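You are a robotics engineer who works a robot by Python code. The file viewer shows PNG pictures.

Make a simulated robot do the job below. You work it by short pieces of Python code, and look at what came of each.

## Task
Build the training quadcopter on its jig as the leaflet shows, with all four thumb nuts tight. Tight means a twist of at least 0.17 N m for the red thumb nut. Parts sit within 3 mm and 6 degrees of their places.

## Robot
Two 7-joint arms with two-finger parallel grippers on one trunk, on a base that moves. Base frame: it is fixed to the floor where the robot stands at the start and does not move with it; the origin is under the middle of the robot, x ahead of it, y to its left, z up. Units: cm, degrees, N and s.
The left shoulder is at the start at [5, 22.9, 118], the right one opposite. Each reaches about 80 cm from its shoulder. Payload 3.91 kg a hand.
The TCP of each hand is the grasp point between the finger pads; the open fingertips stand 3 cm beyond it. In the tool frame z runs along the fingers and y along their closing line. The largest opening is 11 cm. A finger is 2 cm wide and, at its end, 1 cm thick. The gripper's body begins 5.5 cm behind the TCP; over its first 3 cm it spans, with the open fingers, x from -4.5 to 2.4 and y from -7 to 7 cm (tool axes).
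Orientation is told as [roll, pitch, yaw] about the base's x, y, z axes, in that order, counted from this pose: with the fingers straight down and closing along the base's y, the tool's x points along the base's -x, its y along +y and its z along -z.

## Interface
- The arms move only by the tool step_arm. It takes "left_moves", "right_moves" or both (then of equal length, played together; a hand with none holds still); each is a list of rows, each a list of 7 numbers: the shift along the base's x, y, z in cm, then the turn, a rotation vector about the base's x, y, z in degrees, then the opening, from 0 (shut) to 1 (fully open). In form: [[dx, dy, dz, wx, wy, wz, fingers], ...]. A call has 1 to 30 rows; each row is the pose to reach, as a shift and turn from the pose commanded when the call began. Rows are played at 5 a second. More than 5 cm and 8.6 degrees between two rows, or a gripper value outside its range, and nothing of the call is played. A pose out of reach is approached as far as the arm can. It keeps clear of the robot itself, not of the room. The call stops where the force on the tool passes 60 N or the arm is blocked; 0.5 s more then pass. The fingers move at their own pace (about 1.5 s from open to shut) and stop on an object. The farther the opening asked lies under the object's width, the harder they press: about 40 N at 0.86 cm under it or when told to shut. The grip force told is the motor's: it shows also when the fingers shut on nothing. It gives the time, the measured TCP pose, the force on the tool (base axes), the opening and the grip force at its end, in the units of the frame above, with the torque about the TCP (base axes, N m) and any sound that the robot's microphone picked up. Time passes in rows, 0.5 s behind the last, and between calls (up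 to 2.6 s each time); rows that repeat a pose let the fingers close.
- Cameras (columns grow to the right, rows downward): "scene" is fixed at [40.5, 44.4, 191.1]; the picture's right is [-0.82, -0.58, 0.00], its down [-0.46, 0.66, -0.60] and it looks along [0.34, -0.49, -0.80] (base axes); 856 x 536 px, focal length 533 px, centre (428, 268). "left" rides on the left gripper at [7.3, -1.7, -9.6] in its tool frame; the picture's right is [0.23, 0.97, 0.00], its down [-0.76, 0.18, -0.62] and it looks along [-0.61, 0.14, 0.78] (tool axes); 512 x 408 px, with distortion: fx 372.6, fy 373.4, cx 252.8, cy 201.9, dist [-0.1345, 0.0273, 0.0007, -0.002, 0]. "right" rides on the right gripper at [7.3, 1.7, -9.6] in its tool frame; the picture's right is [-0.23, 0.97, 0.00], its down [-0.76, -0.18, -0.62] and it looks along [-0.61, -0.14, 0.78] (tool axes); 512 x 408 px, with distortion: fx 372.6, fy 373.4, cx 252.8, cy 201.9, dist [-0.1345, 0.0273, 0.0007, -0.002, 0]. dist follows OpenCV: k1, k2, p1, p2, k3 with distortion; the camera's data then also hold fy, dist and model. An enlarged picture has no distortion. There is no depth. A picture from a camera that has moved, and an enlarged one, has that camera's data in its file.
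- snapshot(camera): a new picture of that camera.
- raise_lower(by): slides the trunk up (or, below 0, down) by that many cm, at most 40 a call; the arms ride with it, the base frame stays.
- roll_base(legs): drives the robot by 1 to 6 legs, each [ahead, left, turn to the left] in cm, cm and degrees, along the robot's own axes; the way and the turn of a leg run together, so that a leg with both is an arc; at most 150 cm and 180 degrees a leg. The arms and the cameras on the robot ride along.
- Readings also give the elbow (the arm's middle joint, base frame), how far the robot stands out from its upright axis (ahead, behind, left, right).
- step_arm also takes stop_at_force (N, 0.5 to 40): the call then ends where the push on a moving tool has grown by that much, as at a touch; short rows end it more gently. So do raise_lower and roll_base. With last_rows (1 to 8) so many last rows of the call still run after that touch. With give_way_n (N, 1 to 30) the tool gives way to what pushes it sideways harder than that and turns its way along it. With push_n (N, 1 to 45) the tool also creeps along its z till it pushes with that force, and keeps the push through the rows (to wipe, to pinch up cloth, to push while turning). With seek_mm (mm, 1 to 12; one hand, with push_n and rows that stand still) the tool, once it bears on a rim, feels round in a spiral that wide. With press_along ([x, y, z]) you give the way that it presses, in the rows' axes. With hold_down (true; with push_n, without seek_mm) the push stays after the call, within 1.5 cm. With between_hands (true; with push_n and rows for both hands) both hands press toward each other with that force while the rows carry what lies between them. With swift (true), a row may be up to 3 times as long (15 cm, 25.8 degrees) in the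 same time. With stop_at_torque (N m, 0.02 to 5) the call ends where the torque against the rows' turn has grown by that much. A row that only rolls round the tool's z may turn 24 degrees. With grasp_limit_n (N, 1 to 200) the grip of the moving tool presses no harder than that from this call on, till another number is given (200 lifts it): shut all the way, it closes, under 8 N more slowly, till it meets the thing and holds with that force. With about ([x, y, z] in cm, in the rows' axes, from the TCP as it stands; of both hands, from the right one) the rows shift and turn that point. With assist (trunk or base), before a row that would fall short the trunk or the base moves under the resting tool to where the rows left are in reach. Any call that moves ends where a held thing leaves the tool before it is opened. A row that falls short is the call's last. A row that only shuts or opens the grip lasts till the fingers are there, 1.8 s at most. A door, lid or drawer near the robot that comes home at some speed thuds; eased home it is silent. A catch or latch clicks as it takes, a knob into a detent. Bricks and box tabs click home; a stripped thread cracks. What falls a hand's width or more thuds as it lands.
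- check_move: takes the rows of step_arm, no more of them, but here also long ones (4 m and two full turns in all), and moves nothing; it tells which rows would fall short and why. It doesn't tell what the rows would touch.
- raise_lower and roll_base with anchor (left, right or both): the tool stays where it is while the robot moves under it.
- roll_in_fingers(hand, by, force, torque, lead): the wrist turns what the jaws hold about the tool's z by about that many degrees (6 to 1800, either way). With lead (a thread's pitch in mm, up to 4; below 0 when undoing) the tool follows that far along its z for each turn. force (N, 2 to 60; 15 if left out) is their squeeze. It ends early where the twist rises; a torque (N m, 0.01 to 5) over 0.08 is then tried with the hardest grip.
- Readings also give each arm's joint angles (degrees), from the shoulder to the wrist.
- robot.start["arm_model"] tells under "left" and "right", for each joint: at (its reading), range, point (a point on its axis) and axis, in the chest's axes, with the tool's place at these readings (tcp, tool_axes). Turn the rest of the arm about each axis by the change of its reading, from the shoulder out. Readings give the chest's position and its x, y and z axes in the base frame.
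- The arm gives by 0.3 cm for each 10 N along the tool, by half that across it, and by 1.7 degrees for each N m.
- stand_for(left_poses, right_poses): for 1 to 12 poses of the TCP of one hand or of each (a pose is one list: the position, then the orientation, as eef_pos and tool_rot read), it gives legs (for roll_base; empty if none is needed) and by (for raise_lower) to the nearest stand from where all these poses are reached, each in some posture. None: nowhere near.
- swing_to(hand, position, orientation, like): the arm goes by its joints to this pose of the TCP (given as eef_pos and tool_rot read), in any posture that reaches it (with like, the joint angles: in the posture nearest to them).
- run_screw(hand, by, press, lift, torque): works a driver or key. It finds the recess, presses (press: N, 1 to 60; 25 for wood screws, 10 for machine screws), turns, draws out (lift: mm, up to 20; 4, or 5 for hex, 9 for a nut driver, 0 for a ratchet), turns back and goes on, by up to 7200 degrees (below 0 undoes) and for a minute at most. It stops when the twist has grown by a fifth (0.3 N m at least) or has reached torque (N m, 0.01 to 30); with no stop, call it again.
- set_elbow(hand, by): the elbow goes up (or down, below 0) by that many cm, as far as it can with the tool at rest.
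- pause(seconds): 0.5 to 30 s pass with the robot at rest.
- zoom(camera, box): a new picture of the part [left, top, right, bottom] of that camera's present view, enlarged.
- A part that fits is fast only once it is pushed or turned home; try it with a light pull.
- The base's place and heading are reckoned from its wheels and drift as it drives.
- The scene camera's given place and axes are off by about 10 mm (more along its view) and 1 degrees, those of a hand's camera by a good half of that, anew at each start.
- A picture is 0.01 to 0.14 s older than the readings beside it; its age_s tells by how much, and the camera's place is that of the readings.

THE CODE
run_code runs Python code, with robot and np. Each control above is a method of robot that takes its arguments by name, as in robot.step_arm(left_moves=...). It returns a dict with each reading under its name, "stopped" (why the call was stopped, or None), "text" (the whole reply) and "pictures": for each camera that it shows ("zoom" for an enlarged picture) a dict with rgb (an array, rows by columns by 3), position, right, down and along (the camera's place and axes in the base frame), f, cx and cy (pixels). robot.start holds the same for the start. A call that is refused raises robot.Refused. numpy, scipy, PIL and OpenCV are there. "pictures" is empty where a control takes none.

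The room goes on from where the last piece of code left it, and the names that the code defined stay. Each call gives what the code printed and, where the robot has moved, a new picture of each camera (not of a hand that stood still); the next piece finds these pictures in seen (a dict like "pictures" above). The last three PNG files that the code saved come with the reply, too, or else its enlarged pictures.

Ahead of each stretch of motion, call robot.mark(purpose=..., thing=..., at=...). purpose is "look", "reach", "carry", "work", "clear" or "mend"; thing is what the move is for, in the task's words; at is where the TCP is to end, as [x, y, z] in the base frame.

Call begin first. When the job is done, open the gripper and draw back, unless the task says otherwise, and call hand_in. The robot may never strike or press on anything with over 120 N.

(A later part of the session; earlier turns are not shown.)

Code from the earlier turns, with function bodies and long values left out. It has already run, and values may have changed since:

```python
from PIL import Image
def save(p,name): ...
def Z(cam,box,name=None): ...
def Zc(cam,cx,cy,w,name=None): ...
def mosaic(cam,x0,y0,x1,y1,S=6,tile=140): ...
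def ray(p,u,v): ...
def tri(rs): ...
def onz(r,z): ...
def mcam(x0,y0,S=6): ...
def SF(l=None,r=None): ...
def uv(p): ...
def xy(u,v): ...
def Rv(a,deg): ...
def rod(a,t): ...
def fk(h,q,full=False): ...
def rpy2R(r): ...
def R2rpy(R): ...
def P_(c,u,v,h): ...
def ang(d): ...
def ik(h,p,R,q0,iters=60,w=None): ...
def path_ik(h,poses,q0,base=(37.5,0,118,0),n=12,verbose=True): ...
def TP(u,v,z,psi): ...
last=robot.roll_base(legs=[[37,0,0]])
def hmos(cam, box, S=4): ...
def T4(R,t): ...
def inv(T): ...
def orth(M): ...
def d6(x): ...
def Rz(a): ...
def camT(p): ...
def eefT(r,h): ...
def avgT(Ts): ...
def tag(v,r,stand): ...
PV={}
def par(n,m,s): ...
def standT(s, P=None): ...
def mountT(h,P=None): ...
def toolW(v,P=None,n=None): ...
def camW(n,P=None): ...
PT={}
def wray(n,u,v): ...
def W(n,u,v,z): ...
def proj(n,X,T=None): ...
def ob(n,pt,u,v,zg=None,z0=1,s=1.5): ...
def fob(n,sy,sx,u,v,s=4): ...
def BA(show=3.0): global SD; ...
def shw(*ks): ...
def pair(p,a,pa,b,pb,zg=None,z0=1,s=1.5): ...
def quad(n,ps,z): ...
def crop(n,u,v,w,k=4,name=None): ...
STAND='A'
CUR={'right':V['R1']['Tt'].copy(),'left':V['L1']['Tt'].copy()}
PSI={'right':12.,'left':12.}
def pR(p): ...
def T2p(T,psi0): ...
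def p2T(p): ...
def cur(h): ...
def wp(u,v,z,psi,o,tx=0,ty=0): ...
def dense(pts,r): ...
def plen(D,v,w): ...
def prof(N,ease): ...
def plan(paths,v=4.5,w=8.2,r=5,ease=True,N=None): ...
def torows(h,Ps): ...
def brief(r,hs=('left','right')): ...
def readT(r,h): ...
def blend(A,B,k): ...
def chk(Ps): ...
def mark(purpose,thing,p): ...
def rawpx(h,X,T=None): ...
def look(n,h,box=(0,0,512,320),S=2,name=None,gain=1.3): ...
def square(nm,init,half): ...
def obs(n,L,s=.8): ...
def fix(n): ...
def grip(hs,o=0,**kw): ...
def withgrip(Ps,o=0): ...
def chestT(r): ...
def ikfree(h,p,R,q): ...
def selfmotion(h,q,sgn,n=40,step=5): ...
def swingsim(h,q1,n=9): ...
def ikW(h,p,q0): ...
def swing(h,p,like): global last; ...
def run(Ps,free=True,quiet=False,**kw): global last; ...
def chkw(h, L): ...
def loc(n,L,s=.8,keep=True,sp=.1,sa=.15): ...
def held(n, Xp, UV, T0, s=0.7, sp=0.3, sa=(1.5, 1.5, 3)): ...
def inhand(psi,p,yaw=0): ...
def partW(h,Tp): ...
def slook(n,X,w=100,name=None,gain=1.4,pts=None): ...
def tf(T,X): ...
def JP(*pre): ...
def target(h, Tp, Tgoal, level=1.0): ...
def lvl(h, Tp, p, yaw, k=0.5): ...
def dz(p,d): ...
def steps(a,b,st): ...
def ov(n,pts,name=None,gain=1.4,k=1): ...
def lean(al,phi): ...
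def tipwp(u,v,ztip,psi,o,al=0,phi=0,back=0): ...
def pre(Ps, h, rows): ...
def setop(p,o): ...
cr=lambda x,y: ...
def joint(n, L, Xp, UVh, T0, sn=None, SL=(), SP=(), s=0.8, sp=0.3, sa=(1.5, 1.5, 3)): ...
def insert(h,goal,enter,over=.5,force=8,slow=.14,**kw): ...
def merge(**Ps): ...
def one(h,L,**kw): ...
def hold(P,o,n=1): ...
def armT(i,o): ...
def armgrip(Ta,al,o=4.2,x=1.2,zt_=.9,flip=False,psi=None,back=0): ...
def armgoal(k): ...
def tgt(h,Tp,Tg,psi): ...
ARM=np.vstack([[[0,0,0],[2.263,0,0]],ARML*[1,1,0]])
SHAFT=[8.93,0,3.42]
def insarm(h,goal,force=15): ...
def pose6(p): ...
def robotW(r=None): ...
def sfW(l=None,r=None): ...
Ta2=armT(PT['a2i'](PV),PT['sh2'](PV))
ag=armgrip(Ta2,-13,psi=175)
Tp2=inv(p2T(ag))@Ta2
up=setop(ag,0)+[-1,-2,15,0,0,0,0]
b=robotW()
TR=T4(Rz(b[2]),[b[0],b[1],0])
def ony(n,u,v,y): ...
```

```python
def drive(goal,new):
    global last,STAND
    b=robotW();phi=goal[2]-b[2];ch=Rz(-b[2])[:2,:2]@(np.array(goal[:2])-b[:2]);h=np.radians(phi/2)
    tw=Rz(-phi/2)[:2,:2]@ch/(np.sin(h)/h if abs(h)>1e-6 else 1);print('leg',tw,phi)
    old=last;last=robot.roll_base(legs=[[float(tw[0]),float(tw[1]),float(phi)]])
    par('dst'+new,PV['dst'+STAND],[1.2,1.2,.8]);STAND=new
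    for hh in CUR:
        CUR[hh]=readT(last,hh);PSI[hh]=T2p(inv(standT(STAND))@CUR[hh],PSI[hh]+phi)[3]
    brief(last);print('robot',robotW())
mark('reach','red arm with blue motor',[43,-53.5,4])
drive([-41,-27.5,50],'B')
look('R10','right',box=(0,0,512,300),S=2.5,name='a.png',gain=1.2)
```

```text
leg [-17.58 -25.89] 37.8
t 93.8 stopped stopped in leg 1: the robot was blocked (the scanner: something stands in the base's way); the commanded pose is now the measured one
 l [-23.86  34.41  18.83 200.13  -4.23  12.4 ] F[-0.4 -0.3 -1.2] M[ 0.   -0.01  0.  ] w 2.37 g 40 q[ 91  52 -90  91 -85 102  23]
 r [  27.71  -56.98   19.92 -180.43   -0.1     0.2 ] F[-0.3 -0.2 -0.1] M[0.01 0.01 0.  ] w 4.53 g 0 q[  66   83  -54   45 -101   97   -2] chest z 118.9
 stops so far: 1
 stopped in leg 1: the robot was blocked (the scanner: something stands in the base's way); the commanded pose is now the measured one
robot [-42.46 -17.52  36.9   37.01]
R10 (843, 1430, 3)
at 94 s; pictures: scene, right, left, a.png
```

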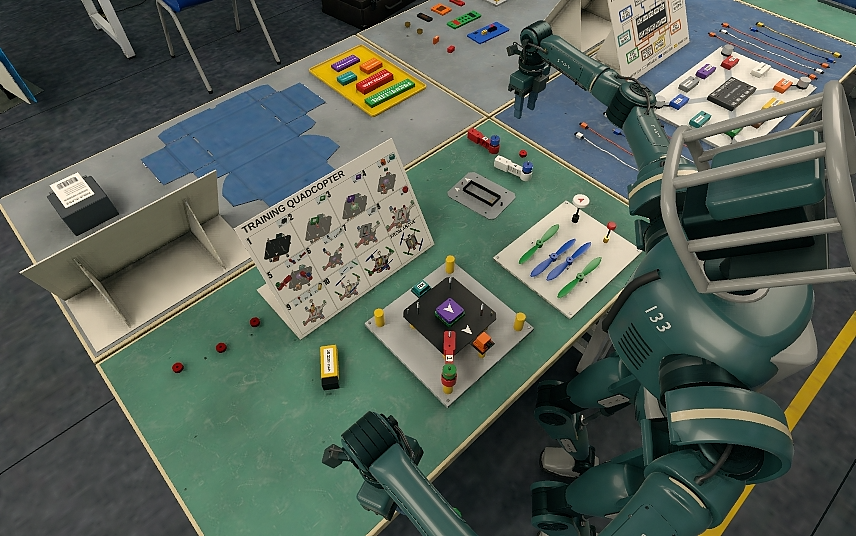

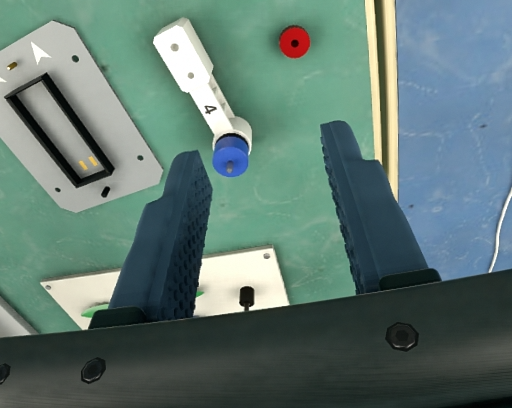

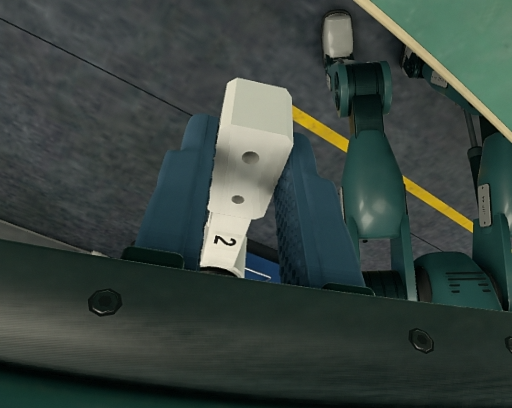

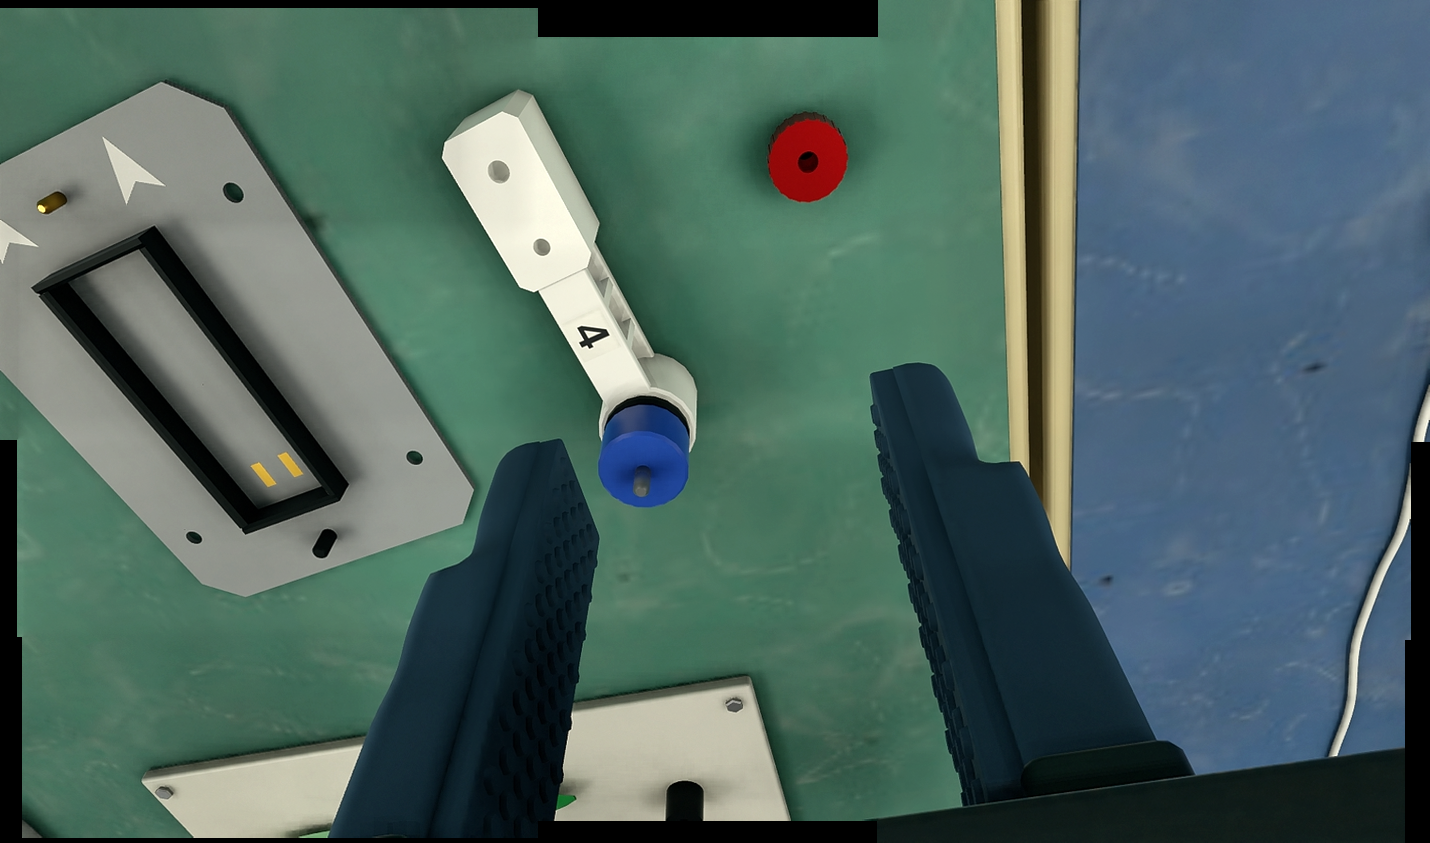

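```python
print(last['text'])
obs('R10',[('nut4',808,162),('sh4',641,490),('th1',194,537),('ta2',103,137),('bbFL',164,793),('bbFR',734,705)]);obs('R10',[('spR2',625,577)],s=2.5)
pair('a4i','R10',(499,171),'sB',(570,264),'arm',2.5,s=.8);pair('a4o','R10',(542,247),'sB',(611,282),'arm',2.5,s=.8)
pair('th3','R10',(233,192),'sB',(434,375),'top',.3,s=.8);pair('th4','R10',(415,457),'sB',(606,466),'top',.3,s=.8)
BA();shw('dstA','dstB','dvR10','ztop');fix('R10');print(robotW())
look('L10','left',box=(300,0,512,320),S=3,name='a.png',gain=2.0)
p=Z('scene',[500,280,760,480]);Image.fromarray(np.clip(p['rgb']*2.2,0,255).astype(np.uint8)).save('b.png')
```

```text
t: 93.8
left_eef_pos: [58.63, 27.45, 100.69]
left_tool_rot: [-0.3, -13.1, -171.9]
left_wrist_force: [-0.5, -0.2, -1.2]
left_moment: [0.0, -0.01, 0.0]
left_width: 2.37
left_finger_force: 40.3
left_joint angles: [90.9, 52.2, -90.5, 90.9, -84.8, 102.3, 22.6]
left_elbow: [33.75, 33.5, 119.13]
right_eef_pos: [89.95, -72.7, 101.78]
right_tool_rot: [0.1, -0.2, 167.5]
right_wrist_force: [-0.3, -0.1, -0.1]
right_moment: [0.01, 0.01, 0.0]
right_width: 4.53
right_finger_force: 0.1
right_joint angles: [66.4, 82.6, -54.2, 45.4, -100.9, 96.9, -1.5]
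right_elbow: [61.48, -63.6, 117.65]
trunk travel left (down, up): [-40.8, 9.5]
robot x, y, heading: [29.33, -19.52, 24.9]
stands out: [58.4, 29.5, 52.4, 82.1]
chest position: [29.58, -19.44, 118.87]
chest axes: [[0.9079, 0.4193, 0.0], [-0.4193, 0.9079, 0.0], [0.0, 0.0001, 1.0]]
stops so far: 1
stopped in leg 1: the robot was blocked (the scanner: something stands in the base's way); the commanded pose is now the measured one
rms 0.5557836286714868 fing 2.4552104815402016
  bad ('R8', 'puFL', 591, 66, 0.8) [-2.45 -1.46]
  bad ('R8', 'puFR', 746, 720, 0.8) [-0.87  2.85]
dstA [-0.453, 0.331, 0.351] +- [0.088, 0.088, 0.105]
dstB [-0.305, -0.404, -0.473] +- [0.18, 0.133, 0.155]
dvR10 [-0.001, -0.002, -0.051, 0.039, -0.024, -0.013] +- [0.07, 0.07, 0.045, 0.079, 0.087, 0.099]
ztop [0.292] +- [0.037]
fix right [  28.25  -55.84   19.95 -179.6    -0.04    0.26    4.5 ]
[-42.51 -17.45  37.7   37.01]
L10 (1080, 737, 3)
at 94 s; pictures: a.png, b.png
```

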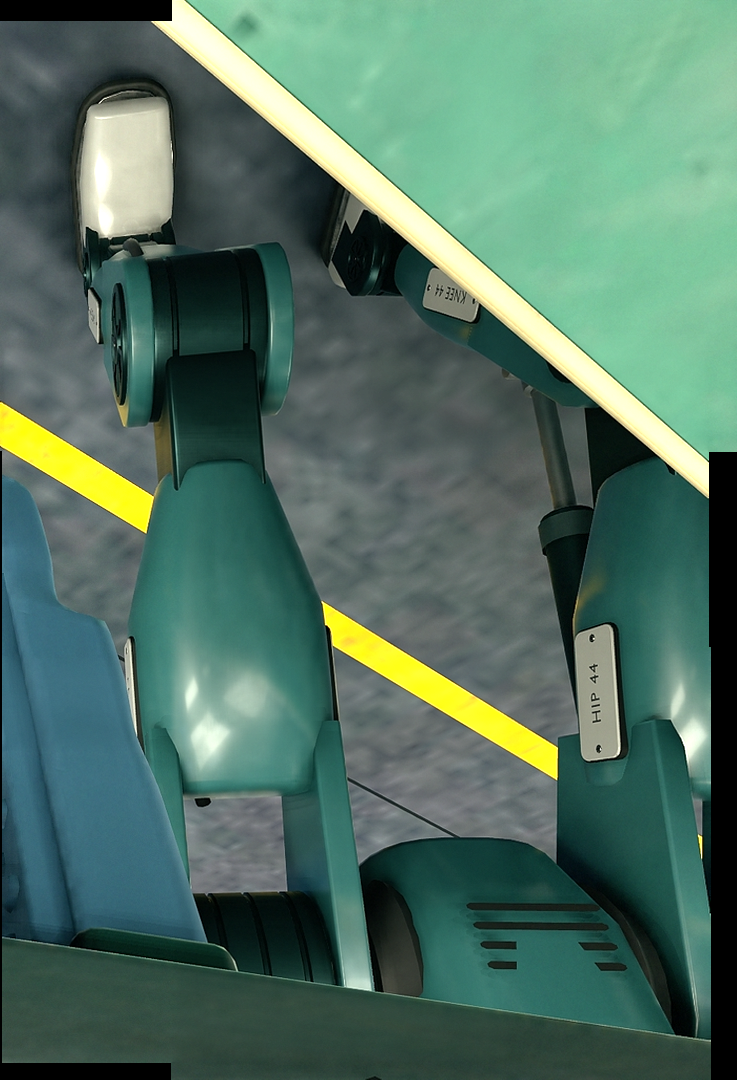

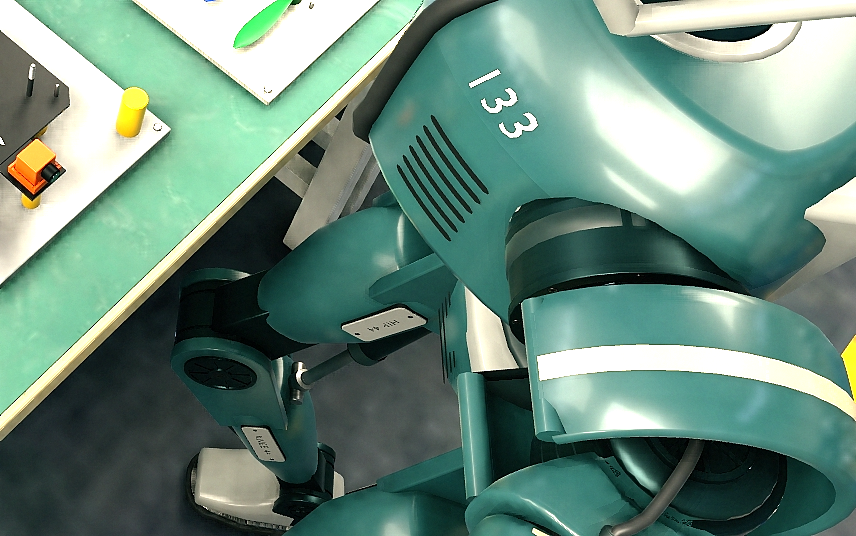

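```python
Ta3=armT(W('sB',406,96,2.58),W('sB',439,116,2.58));Ta4=armT(PT['a4i'](PV),PT['sh4'](PV));print(Ta3[:3,3],ang(Ta3[:2,0]),Ta4[:3,3],ang(Ta4[:2,0]))
for al in(20,25,30,35):
    print('arm3',al,sfW(r=[armgrip(Ta3,al,psi=-178,x=2)]),end=' ');chkw('right',[armgrip(Ta3,al,psi=-178,x=2)])
seenS=set()
for u in(26,29,32,35,38):
    for v in(-65,-55,-45,-35,-25):
        s=sfW(r=[wp(u,v,4,-180,0)])
        if s is not None: seenS.add(tuple(np.round(s,1).tolist()))
for s in sorted(seenS,key=lambda s:-s[0]): print(s)
print('edge',W('L10',180,30,0),W('L10',700,470,0))
```

```text
[ 44.28 -53.4    2.58] -177.9 [ 29.83 -50.04   2.58] -168.4
arm3 20 None right 1 rows: right hand would fall short: row 1 (row 1: the arm is stretched; short by 9.1 cm and 9.0 degrees; no clear posture reaches the last pose from here; it does with the base 7.1 cm ahead and -7.1 to the left; with assist the robot looks for a place from which the rows are in reach)
arm3 25 [-43.86 -27.97  52.7  -20.  ] right 1 rows: right hand would fall short: row 1 (row 1: the arm is stretched; short by 5.4 cm and 6.0 degrees; no clear posture reaches the last pose from here; it does with the base 0.0 cm ahead and -10.0 to the left; with assist the robot looks for a place from which the rows are in reach)
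arm3 30 [-43.86 -27.97  52.7  -10.  ] right 1 rows: right hand would fall short: row 1 (row 1: the arm is stretched; short by 2.4 cm and 3.0 degrees; the last pose is in reach with the trunk moved by -5.0 cm; with assist the robot looks for a place from which the rows are in reach)
arm3 35 [-43.86 -27.97  52.7  -20.  ] right 1 rows: every row is in reach
(-37.9, -23.4, 97.7, -30.0)
(-42.5, -17.4, 37.7, -10.0)
(-43.9, -28.0, 52.7, -10.0)
(-43.9, -28.0, 67.7, -10.0)
(-45.2, -38.5, 52.7, -10.0)
edge [-21.87  29.18   0.  ] [-21.73   8.27   0.  ]
at 94 s; pictures: scene
```

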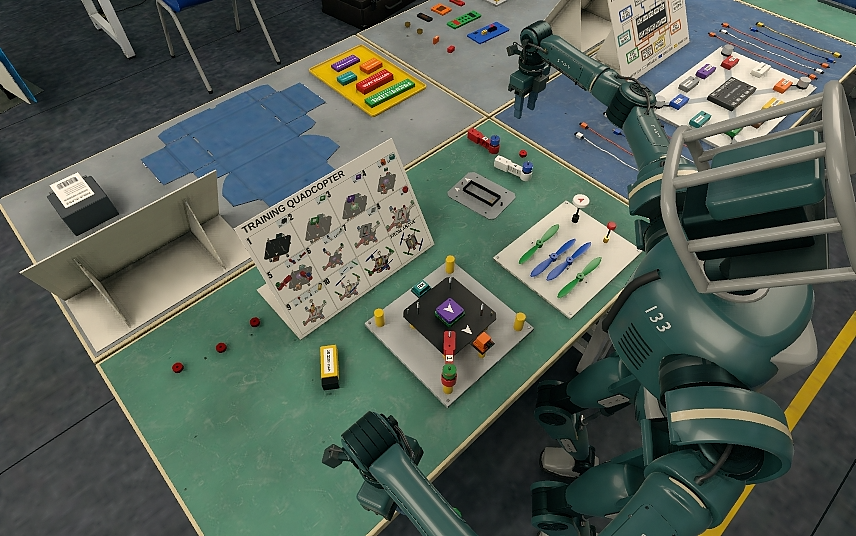

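```python
mark('reach','red arm with blue motor',[43,-53.5,4])
drive([-43.4,-33,42],'C')
look('R11','right',box=(0,0,512,300),S=2.5,name='a.png',gain=1.2)
```

```text
leg [-10.65 -11.37] 4.299999999999997
t 95.8 stopped None
 l [-29.08  20.54  18.79 205.36  -5.3   11.87] F[-0.8 -0.2  0.1] M[ 0.   -0.06  0.02] w 2.37 g 40 q[ 91  52 -90  91 -85 102  23]
 r [  30.17  -65.84   19.79 -175.31    0.08    0.21] F[0.3 0.1 0. ] M[-0.02  0.    0.03] w 4.53 g 0 q[  66   83  -54   45 -101   97   -2] chest z 118.8
 stops so far: 1
robot [-43.12 -32.77  42.    36.92]
R11 (843, 1430, 3)
at 96 s; pictures: scene, right, left, a.png
```

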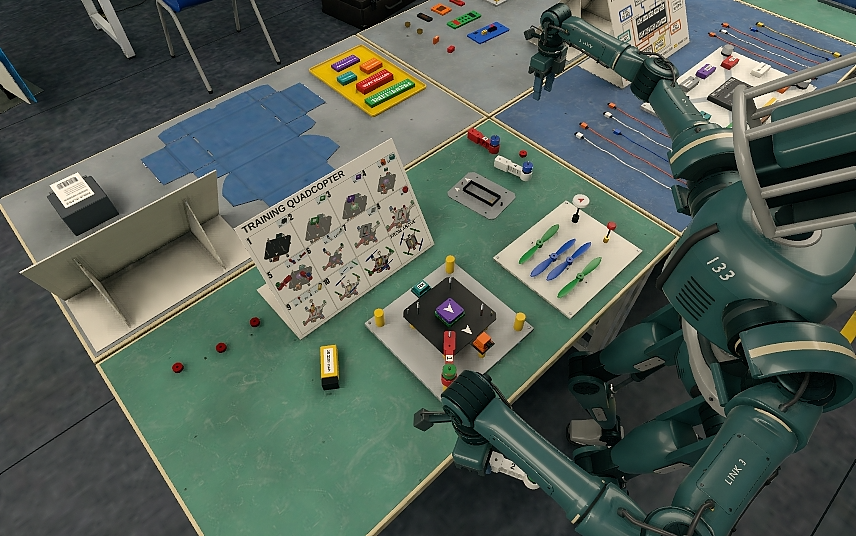

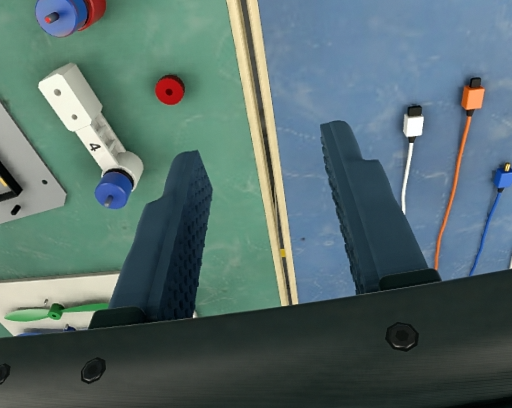

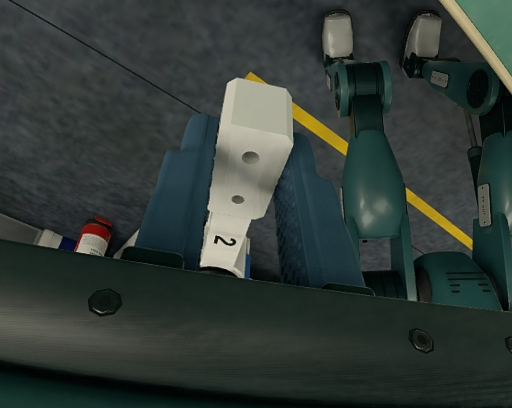

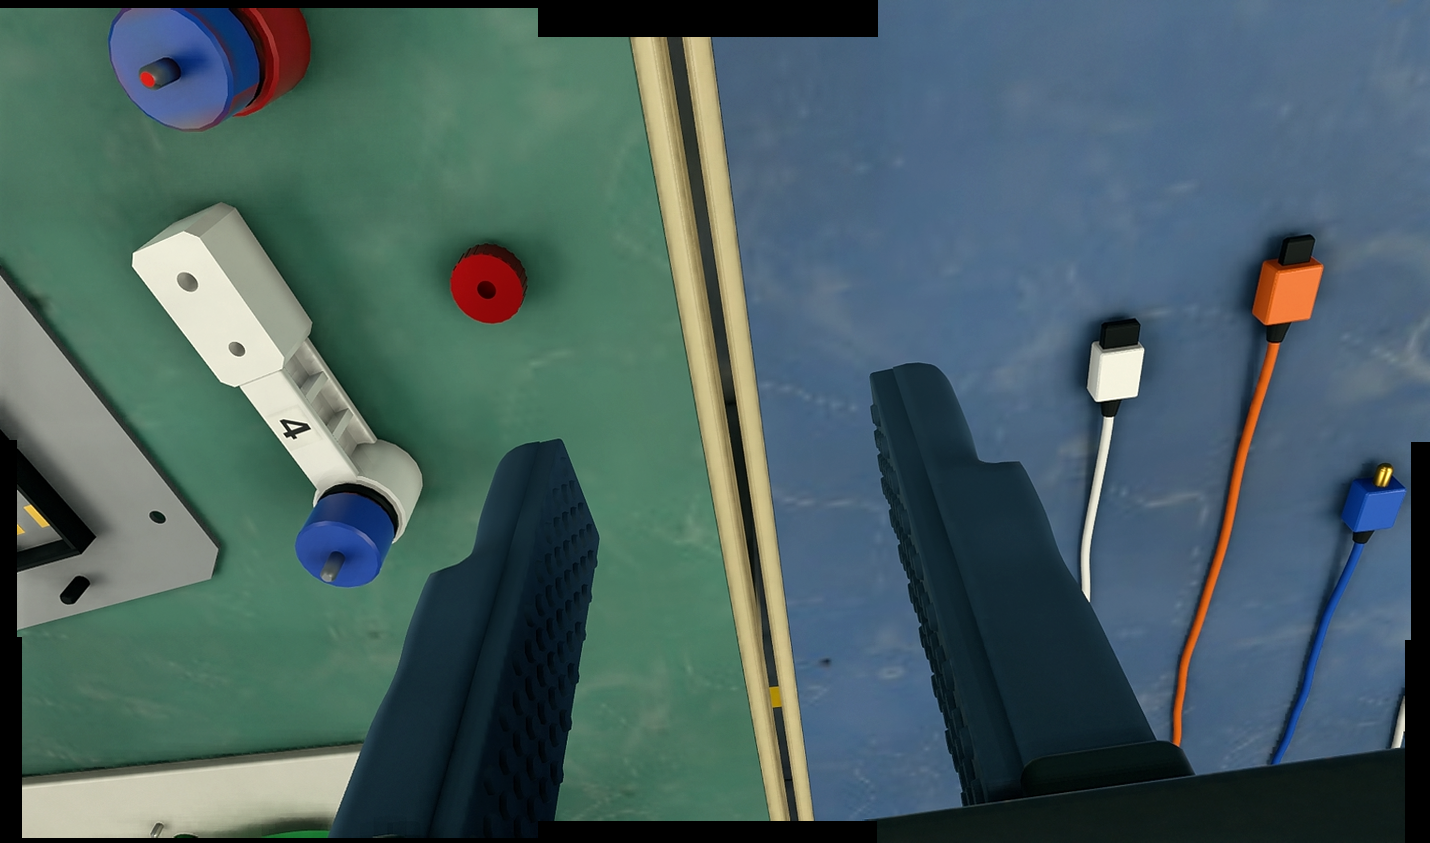

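```python
obs('R11',[('nut4',486,290),('sh4',327,575),('a4i',187,282),('a4o',237,349),('th4',157,517)]);obs('R11',[('spR2',376,634)],s=2.5)
pair('sh3','R11',(147,79),'sB',(544,123),'shaft',6,s=.8)
BA();shw('dstB','dstC','dvR11');fix('R11');print(robotW())
Ta3=armT(W('sB',406,96,2.58),PT['sh3'](PV));print(Ta3[:3,3],ang(Ta3[:2,0]),np.linalg.norm((PT['sh3'](PV)-Ta3[:3,3])[:2]))
for al in(18,21,24):
    ag=armgrip(Ta3,al,psi=-178,x=1.6,zt_=1.0);g3=tgt('right',inv(p2T(ag))@Ta3,armgoal('NR'),-135)
    print(al,end=' ');chkw('right',[armgrip(Ta3,al,psi=-178,x=1.6,back=6),ag,dz(ag,10)+[-6,0,0,0,0,0,0],dz(g3,8),g3])
g2=tgt('left',Tp2,armgoal('FR'),315);print(g2);chkw('left',[dz(g2,9),g2])
```

```text
rms 0.5546963157272555 fing 2.452544771280066
  bad ('R8', 'puFL', 591, 66, 0.8) [-2.46 -1.46]
  bad ('R8', 'puFR', 746, 720, 0.8) [-0.88  2.88]
dstB [-0.296, -0.398, -0.471] +- [0.18, 0.133, 0.153]
dstC [-0.305, -0.302, -0.482] +- [0.217, 0.144, 0.184]
dvR11 [-0.0, 0.0, -0.063, 0.021, -0.006, -0.0] +- [0.07, 0.07, 0.054, 0.089, 0.094, 0.099]
fix right [  30.23  -65.93   19.85 -175.3     0.06    0.24    4.5 ]
[-43.09 -32.87  42.    36.93]
[ 44.29 -53.41   2.58] -178.5 8.947134129259286
18 right 5 rows: right hand would fall short: row 2 (row 2: the arm is stretched; short by 2.0 cm and 0.0 degrees; another posture of the arm reaches the last pose; with assist the robot looks for a place from which the rows are in reach)
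21 right 5 rows: every row is in reach
24 right 5 rows: every row is in reach
[  5.37  -5.37   9.85 315.    -9.19  -9.19   0.  ]
left 3 rows: every row is in reach
at 96 s; pictures: scene
```

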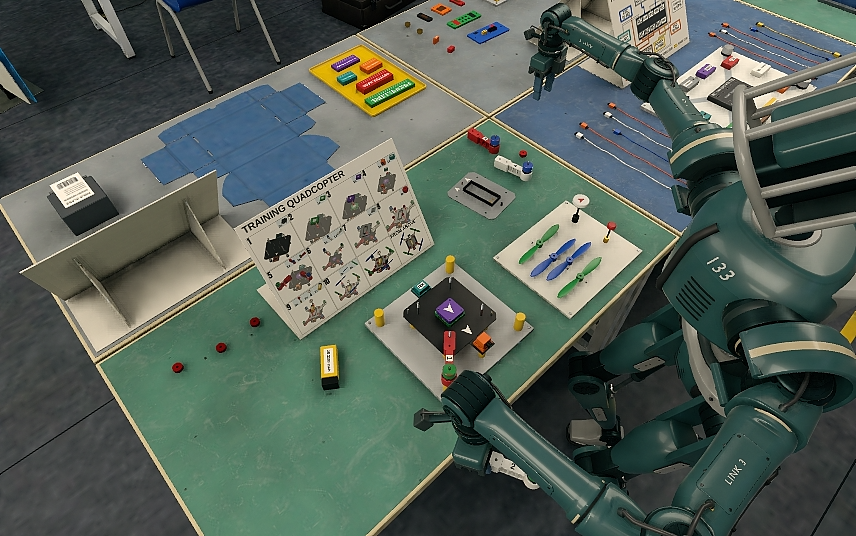

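```python
a3h=armgrip(Ta3,24,psi=-178,x=1.6,zt_=1.0,back=5.5,o=4.4)
mark('reach','red arm with blue motor',a3h)
P1=plan({'right':[armgrip(Ta3,22,psi=-178,x=1.6,zt_=1.0,back=11,o=4.4),a3h]},r=4,v=3.5);chk(P1);run(P1)
look('R12','right',box=(60,0,460,290),S=2.5,name='a.png',gain=1.2)
```

```text
8 rows: every row is in reach
  right read-pred [-0.19 -0.17  0.23] 0.10 deg
t 97.8 stopped None
 r [  39.05  -53.71    8.99 -178.6     0.59  -23.99] F[-0.4  0.1 -0.9] M[ 0.02 -0.04 -0.01] w 4.44 g 0 q[  54   70  -57   49 -106   59   19] chest z 118.8
 right joints allow a turn about the tool's z of: [150.0, -190.0]
 stops so far: 1
R12 (787, 1097, 3)
at 98 s; pictures: scene, right, a.png
```

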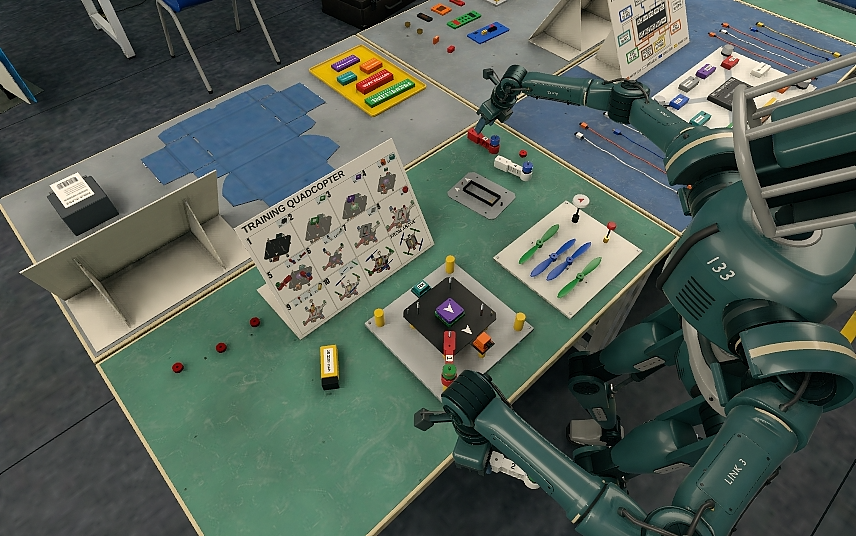

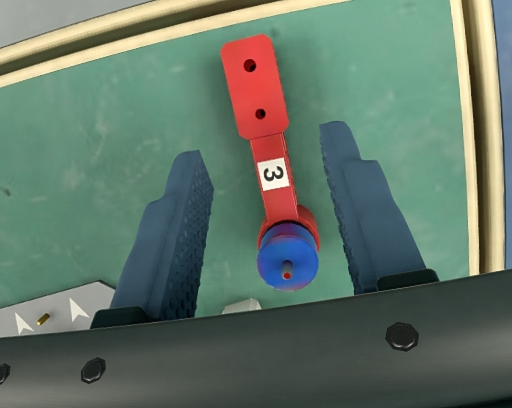

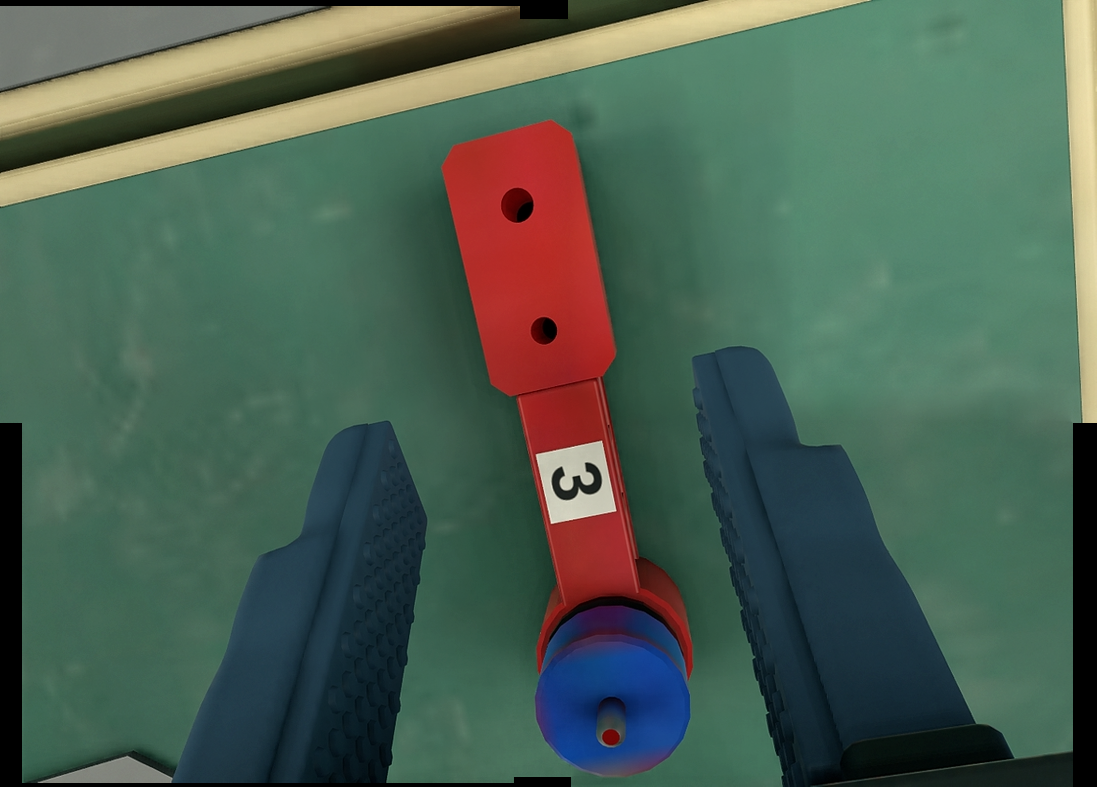

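```python
pair('a3i','R12',(517,205),'sB',(406,96),'arm',2.5,s=.8);pair('a3o','R12',(544,330),'sB',(439,116),'arm',2.5,s=.8);obs('R12',[('sh3',610,737)])
BA();shw('dstC','dvR12','zarm','zshaft');fix('R12')
Ta3=armT(PT['a3i'](PV),PT['sh3'](PV));print(Ta3[:3,3],ang(Ta3[:2,0]),tf(inv(Ta3),PT['a3o'](PV)))
ag=armgrip(Ta3,24,psi=-178,x=1.6,zt_=1.0);Tp3=inv(p2T(ag))@Ta3
mark('reach','red arm with blue motor',ag)
P1={'right':hold(one('right',[ag],v=1.8),0)};chk(P1);run(P1)
assert 2.1<last['right_width']<2.6
hv=dz(tgt('right',Tp3,armgoal('NR'),-135),5.7)
mark('carry','red arm with blue motor',hv)
P1=plan({'right':[setop(ag,0)+[-3,0,12,0,0,0,0],dz(hv,3)+[6,-7,0,-5,0,0,0],dz(hv,2),hv]},r=[6,4,1.5]);chk(P1);run(P1)
look('R13','right',box=(0,0,512,300),S=2.5,name='a.png',gain=1.5)
slook('s1',[-6,-6,10],100,'b.png',pts=JP('stud','loc'),gain=1.7)
```

```text
rms 0.5488266557134218 fing 2.4418259902862225
  bad ('R8', 'puFL', 591, 66, 0.8) [-2.45 -1.46]
  bad ('R8', 'puFR', 746, 720, 0.8) [-0.87  2.87]
dstC [-0.362, -0.316, -0.451] +- [0.188, 0.13, 0.164]
dvR12 [0.013, -0.006, 0.012, -0.006, 0.002, 0.006] +- [0.058, 0.054, 0.053, 0.098, 0.099, 0.098]
zarm [2.58] +- [0.031]
zshaft [5.991] +- [0.031]
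fix right [  39.16  -53.62    8.9  -178.63    0.56  -23.96    4.4 ]
[ 44.27 -53.4    2.58] -178.4 [2.25 0.02 0.  ]
6 rows: every row is in reach
  right read-pred [ 0.25 -0.07 -0.05] 0.26 deg
t 99.9 stopped None
 r [  41.71  -53.54    3.69 -178.23    0.73  -23.79] F[ 0.2 -0.4 -0.1] M[ 0.03  0.04 -0.02] w 2.34 g 40 q[  59   56  -56   22 -104   53    3] chest z 118.8
 right joints allow a turn about the tool's z of: [170.0, -170.0]
 stops so far: 1
19 rows: every row is in reach
  right read-pred [ 0.13 -0.14  0.12] 0.26 deg
t 104.2 stopped None
 r [  -6.87   -7.14   15.59 -134.75   16.91  -16.89] F[ 0.5  0.7 -1. ] M[ 0.01 -0.03 -0.02] w 2.34 g 40 q[  66   25  -73  115 -131  100   76] chest z 118.8
 right joints allow a turn about the tool's z of: [110.0, -270.0]
 stops so far: 1
R13 (843, 1430, 3)
at 104 s; pictures: scene, right, a.png, b.png
```

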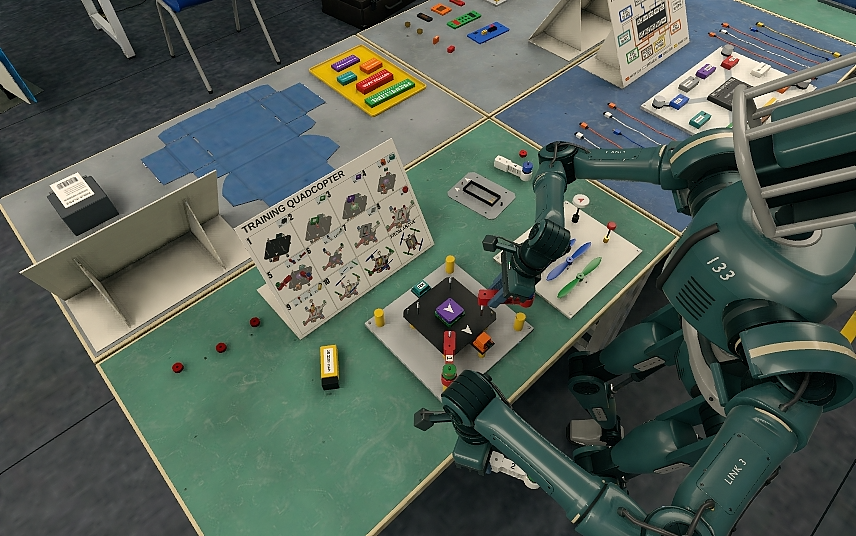

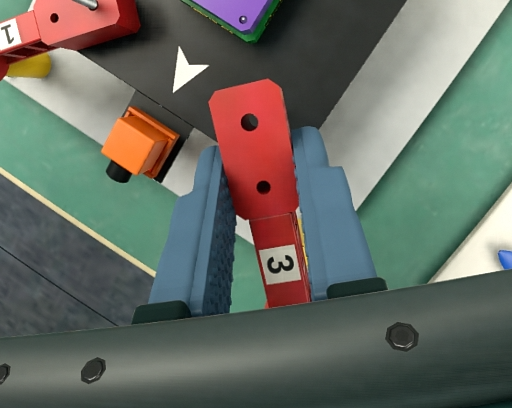

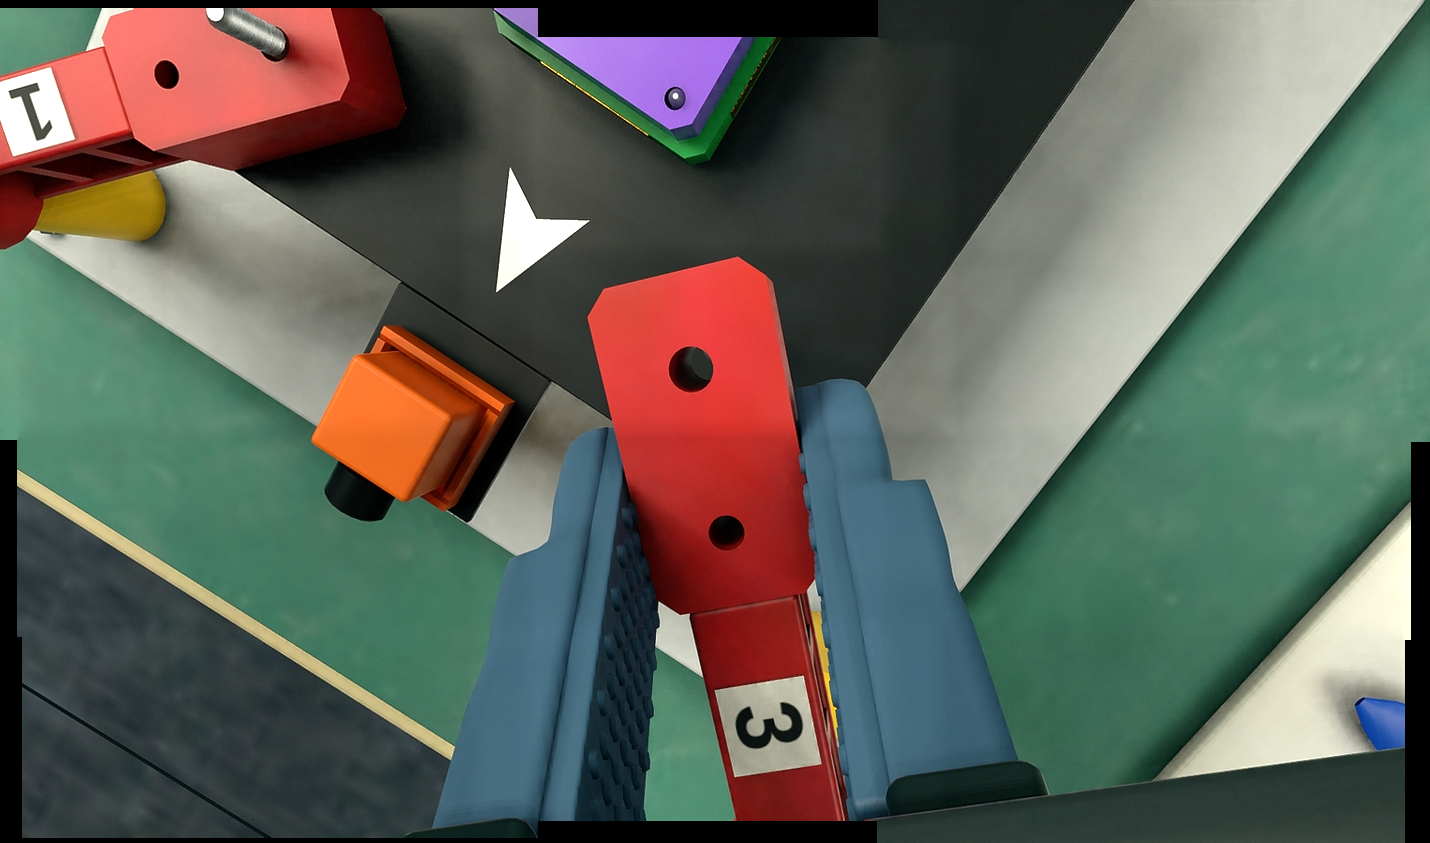

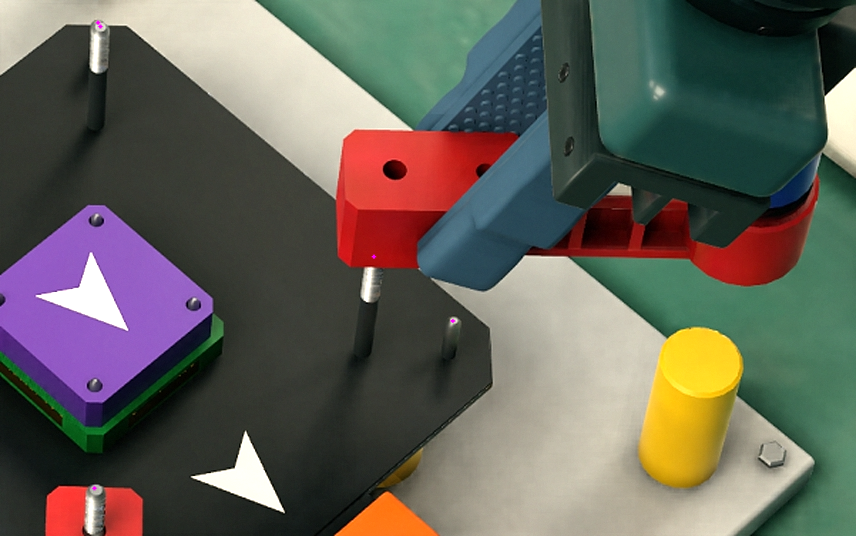

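```python
LM=[('arT',497,292),('arL',510,167),('arR',590,221),('arN',537,218),('studNL',215,13),('pinNR',675,97)]
obs('R13',LM);BA();shw('dstC','dvR13')
Tp=joint('R13',LM,ARM,[(691,369),(727,533),(715,690),(804,676),(821,764),(735,777)],Tp3,'s1',[('studFR',99,24),('arT',285,513),('studNL',95,489),('locNR',453,321)],[(ARM[0],395,169)],sp=.1,sa=(.7,1.5,.7))
```

```text
rms 0.546397650648789 fing 2.47227990640689
  bad ('R8', 'puFL', 591, 66, 0.8) [-2.55 -1.49]
  bad ('R8', 'puFR', 746, 720, 0.8) [-0.93  2.95]
dstC [-0.307, -0.316, -0.458] +- [0.108, 0.103, 0.119]
dvR13 [-0.02, -0.027, -0.015, 0.031, -0.073, 0.081] +- [0.059, 0.055, 0.044, 0.096, 0.093, 0.083]
dv [-0.03 -0.03 -0.02  0.02 -0.04  0.14] held [ 0.11 -0.02  0.03  0.08 -0.32  0.15] off [0.83 0.21]
  res [[-0.4, 0.4], [0.3, 0.6], [-0.6, -0.3], [-0.2, 0.4], [0.6, -0.6], [-0.0, -0.5]]
  res [[0.4, 0.7], [-0.4, 0.1], [-0.7, 0.3], [0.3, -0.8], [1.4, 0.4], [-1.1, -0.5]]
  res [[1.8, 2.2], [-1.5, -1.1], [-0.2, -0.9], [0.2, -0.3]]
  res [[-0.6, -0.1]]
fix right [  -7.03   -7.07   15.54 -134.97   16.92  -16.88    0.  ]
part at [-5.12 -5.14 14.41] rpy [   0.06   -0.43 -134.81]
at 104 s; pictures: none, as the robot has not moved
```

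```python
goal=tgt('right',Tp,armgoal('NR'),-135)
mark('carry','red arm with blue motor',goal)
insarm('right',goal)
slook('s1',[-7,-7,7],100,'a.png',pts=tf(armgoal('NR'),np.vstack([ARM,SHAFT])),gain=1.7)
```

```text
27 goal [  -6.91   -6.93    9.73 -135.17   17.21  -17.19    0.  ]
  right read-pred [-0.    0.05  0.79] 0.52 deg
t 110.2 stopped stopped in row 27 (right hand): the force on the tool changed by as much as was asked; the commanded pose now lies on the row's line, as far along as the tool got
 r [  -6.92   -6.88    9.71 -135.19   16.84  -16.82] F[-1.9 -2.8 -0.6] M[ 0.01 -0.02 -0.01] w 2.34 g 40 q[  61   25  -77  111 -138   93   76] chest z 118.8
 right joints allow a turn about the tool's z of: [120.0, -290.0]
 stops so far: 1
 stopped in row 27 (right hand): the force on the tool changed by as much as was asked; the commanded pose now lies on the row's line, as far along as the tool got
at 110 s; pictures: scene, right, a.png
```

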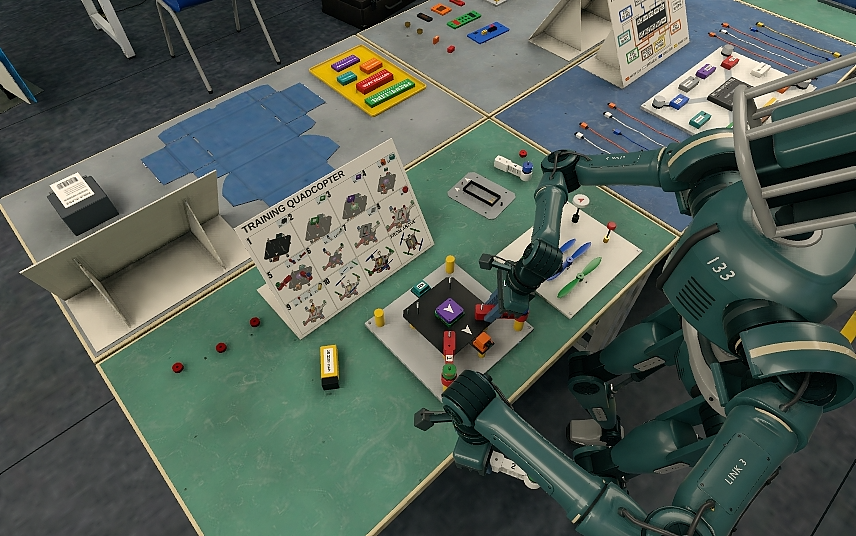

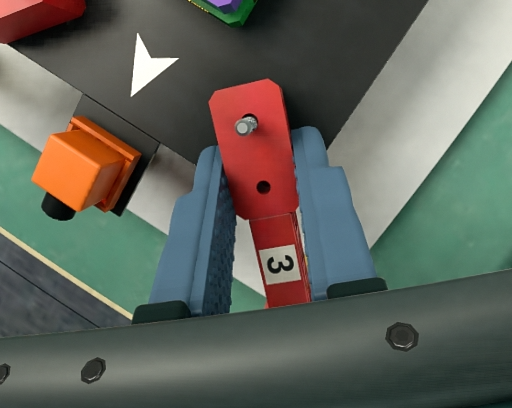

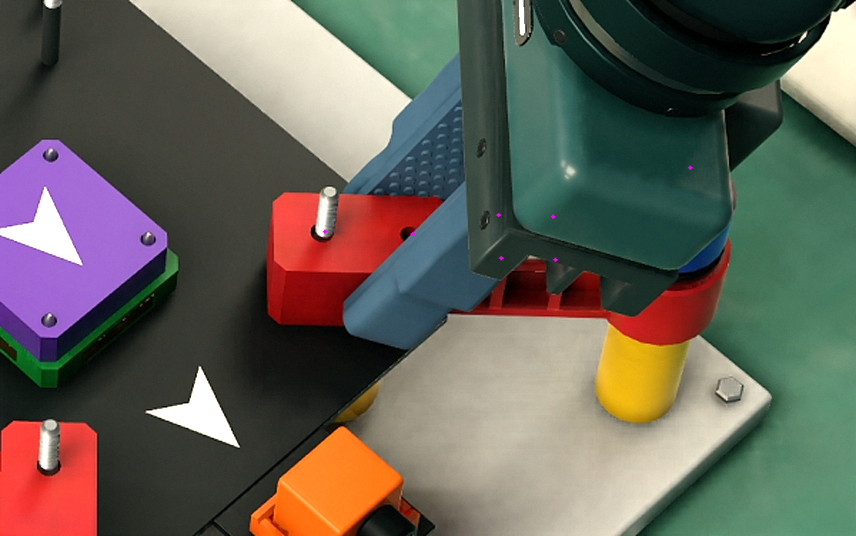

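```python
CUR['right']=standT(STAND)@p2T(goal)
c0=cur('right');mark('clear','red arm with blue motor',c0);grip(['right'],3.6,quiet=True)
Ta4=armT(PT['a4i'](PV),PT['sh4'](PV))
a4h=armgrip(Ta4,-8,o=4.4,psi=-168,back=6)
c0=cur('right');up=c0.copy();up[:3]-=pR(c0)[:,2]*4;up[2]+=5
hv2=dz(tgt('left',Tp2,armgoal('FR'),315),5.8)
P1=plan({'right':[up,np.r_[22,-44,16,-163,lean(-4,192),4.4],a4h],'left':[dz(hv2,4)+[-5,4,0,-15,0,0,0],dz(hv2,2),hv2]},r=3.5)
print(np.linalg.norm(P1['left'][:,:2]-P1['right'][:,:2],axis=1));chk(P1)
mark('carry','white arm with green motor',hv2);run(P1)
look('L11','left',box=(0,0,512,300),S=2.5,name='a.png',gain=1.3)
look('R14','right',box=(60,0,460,290),S=2,name='c.png',gain=1.1)
slook('s1',[6,-6,10],100,'b.png',pts=JP('stud','loc'),gain=1.4)
```

```text
[33.93 31.5  32.06 33.67 35.3  36.93 38.56 40.2  41.84 43.48 45.12 46.77 48.37 49.37 49.8  50.17 50.93]
17 rows: every row is in reach
  right read-pred [0.04 0.17 0.03] 0.39 deg
  left read-pred [0.   0.14 0.12] 0.40 deg
t 114.7 stopped None
 r [  29.89  -49.85    9.84 -168.     -1.84    7.69] F[0.2 1.1 0.3] M[ 0.    0.01 -0.02] w 4.33 g 0 q[  61   66  -59   49 -100   94   10]
 l [  5.37  -5.23  15.77 314.68  -9.17  -8.93] F[ 0.8 -0.5 -0.5] M[ 0.04  0.04 -0.02] w 2.37 g 40 q[ 86 -10 -88  44 -87  78 146] chest z 118.9
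 left joints allow a turn about the tool's z of: [310.0, -20.0]
 right joints allow a turn about the tool's z of: [160.0, -180.0]
 stops so far: 1
L11 (843, 1430, 3)
R14 (628, 875, 3)
at 115 s; pictures: scene, right, left, a.png, c.png, b.png
```

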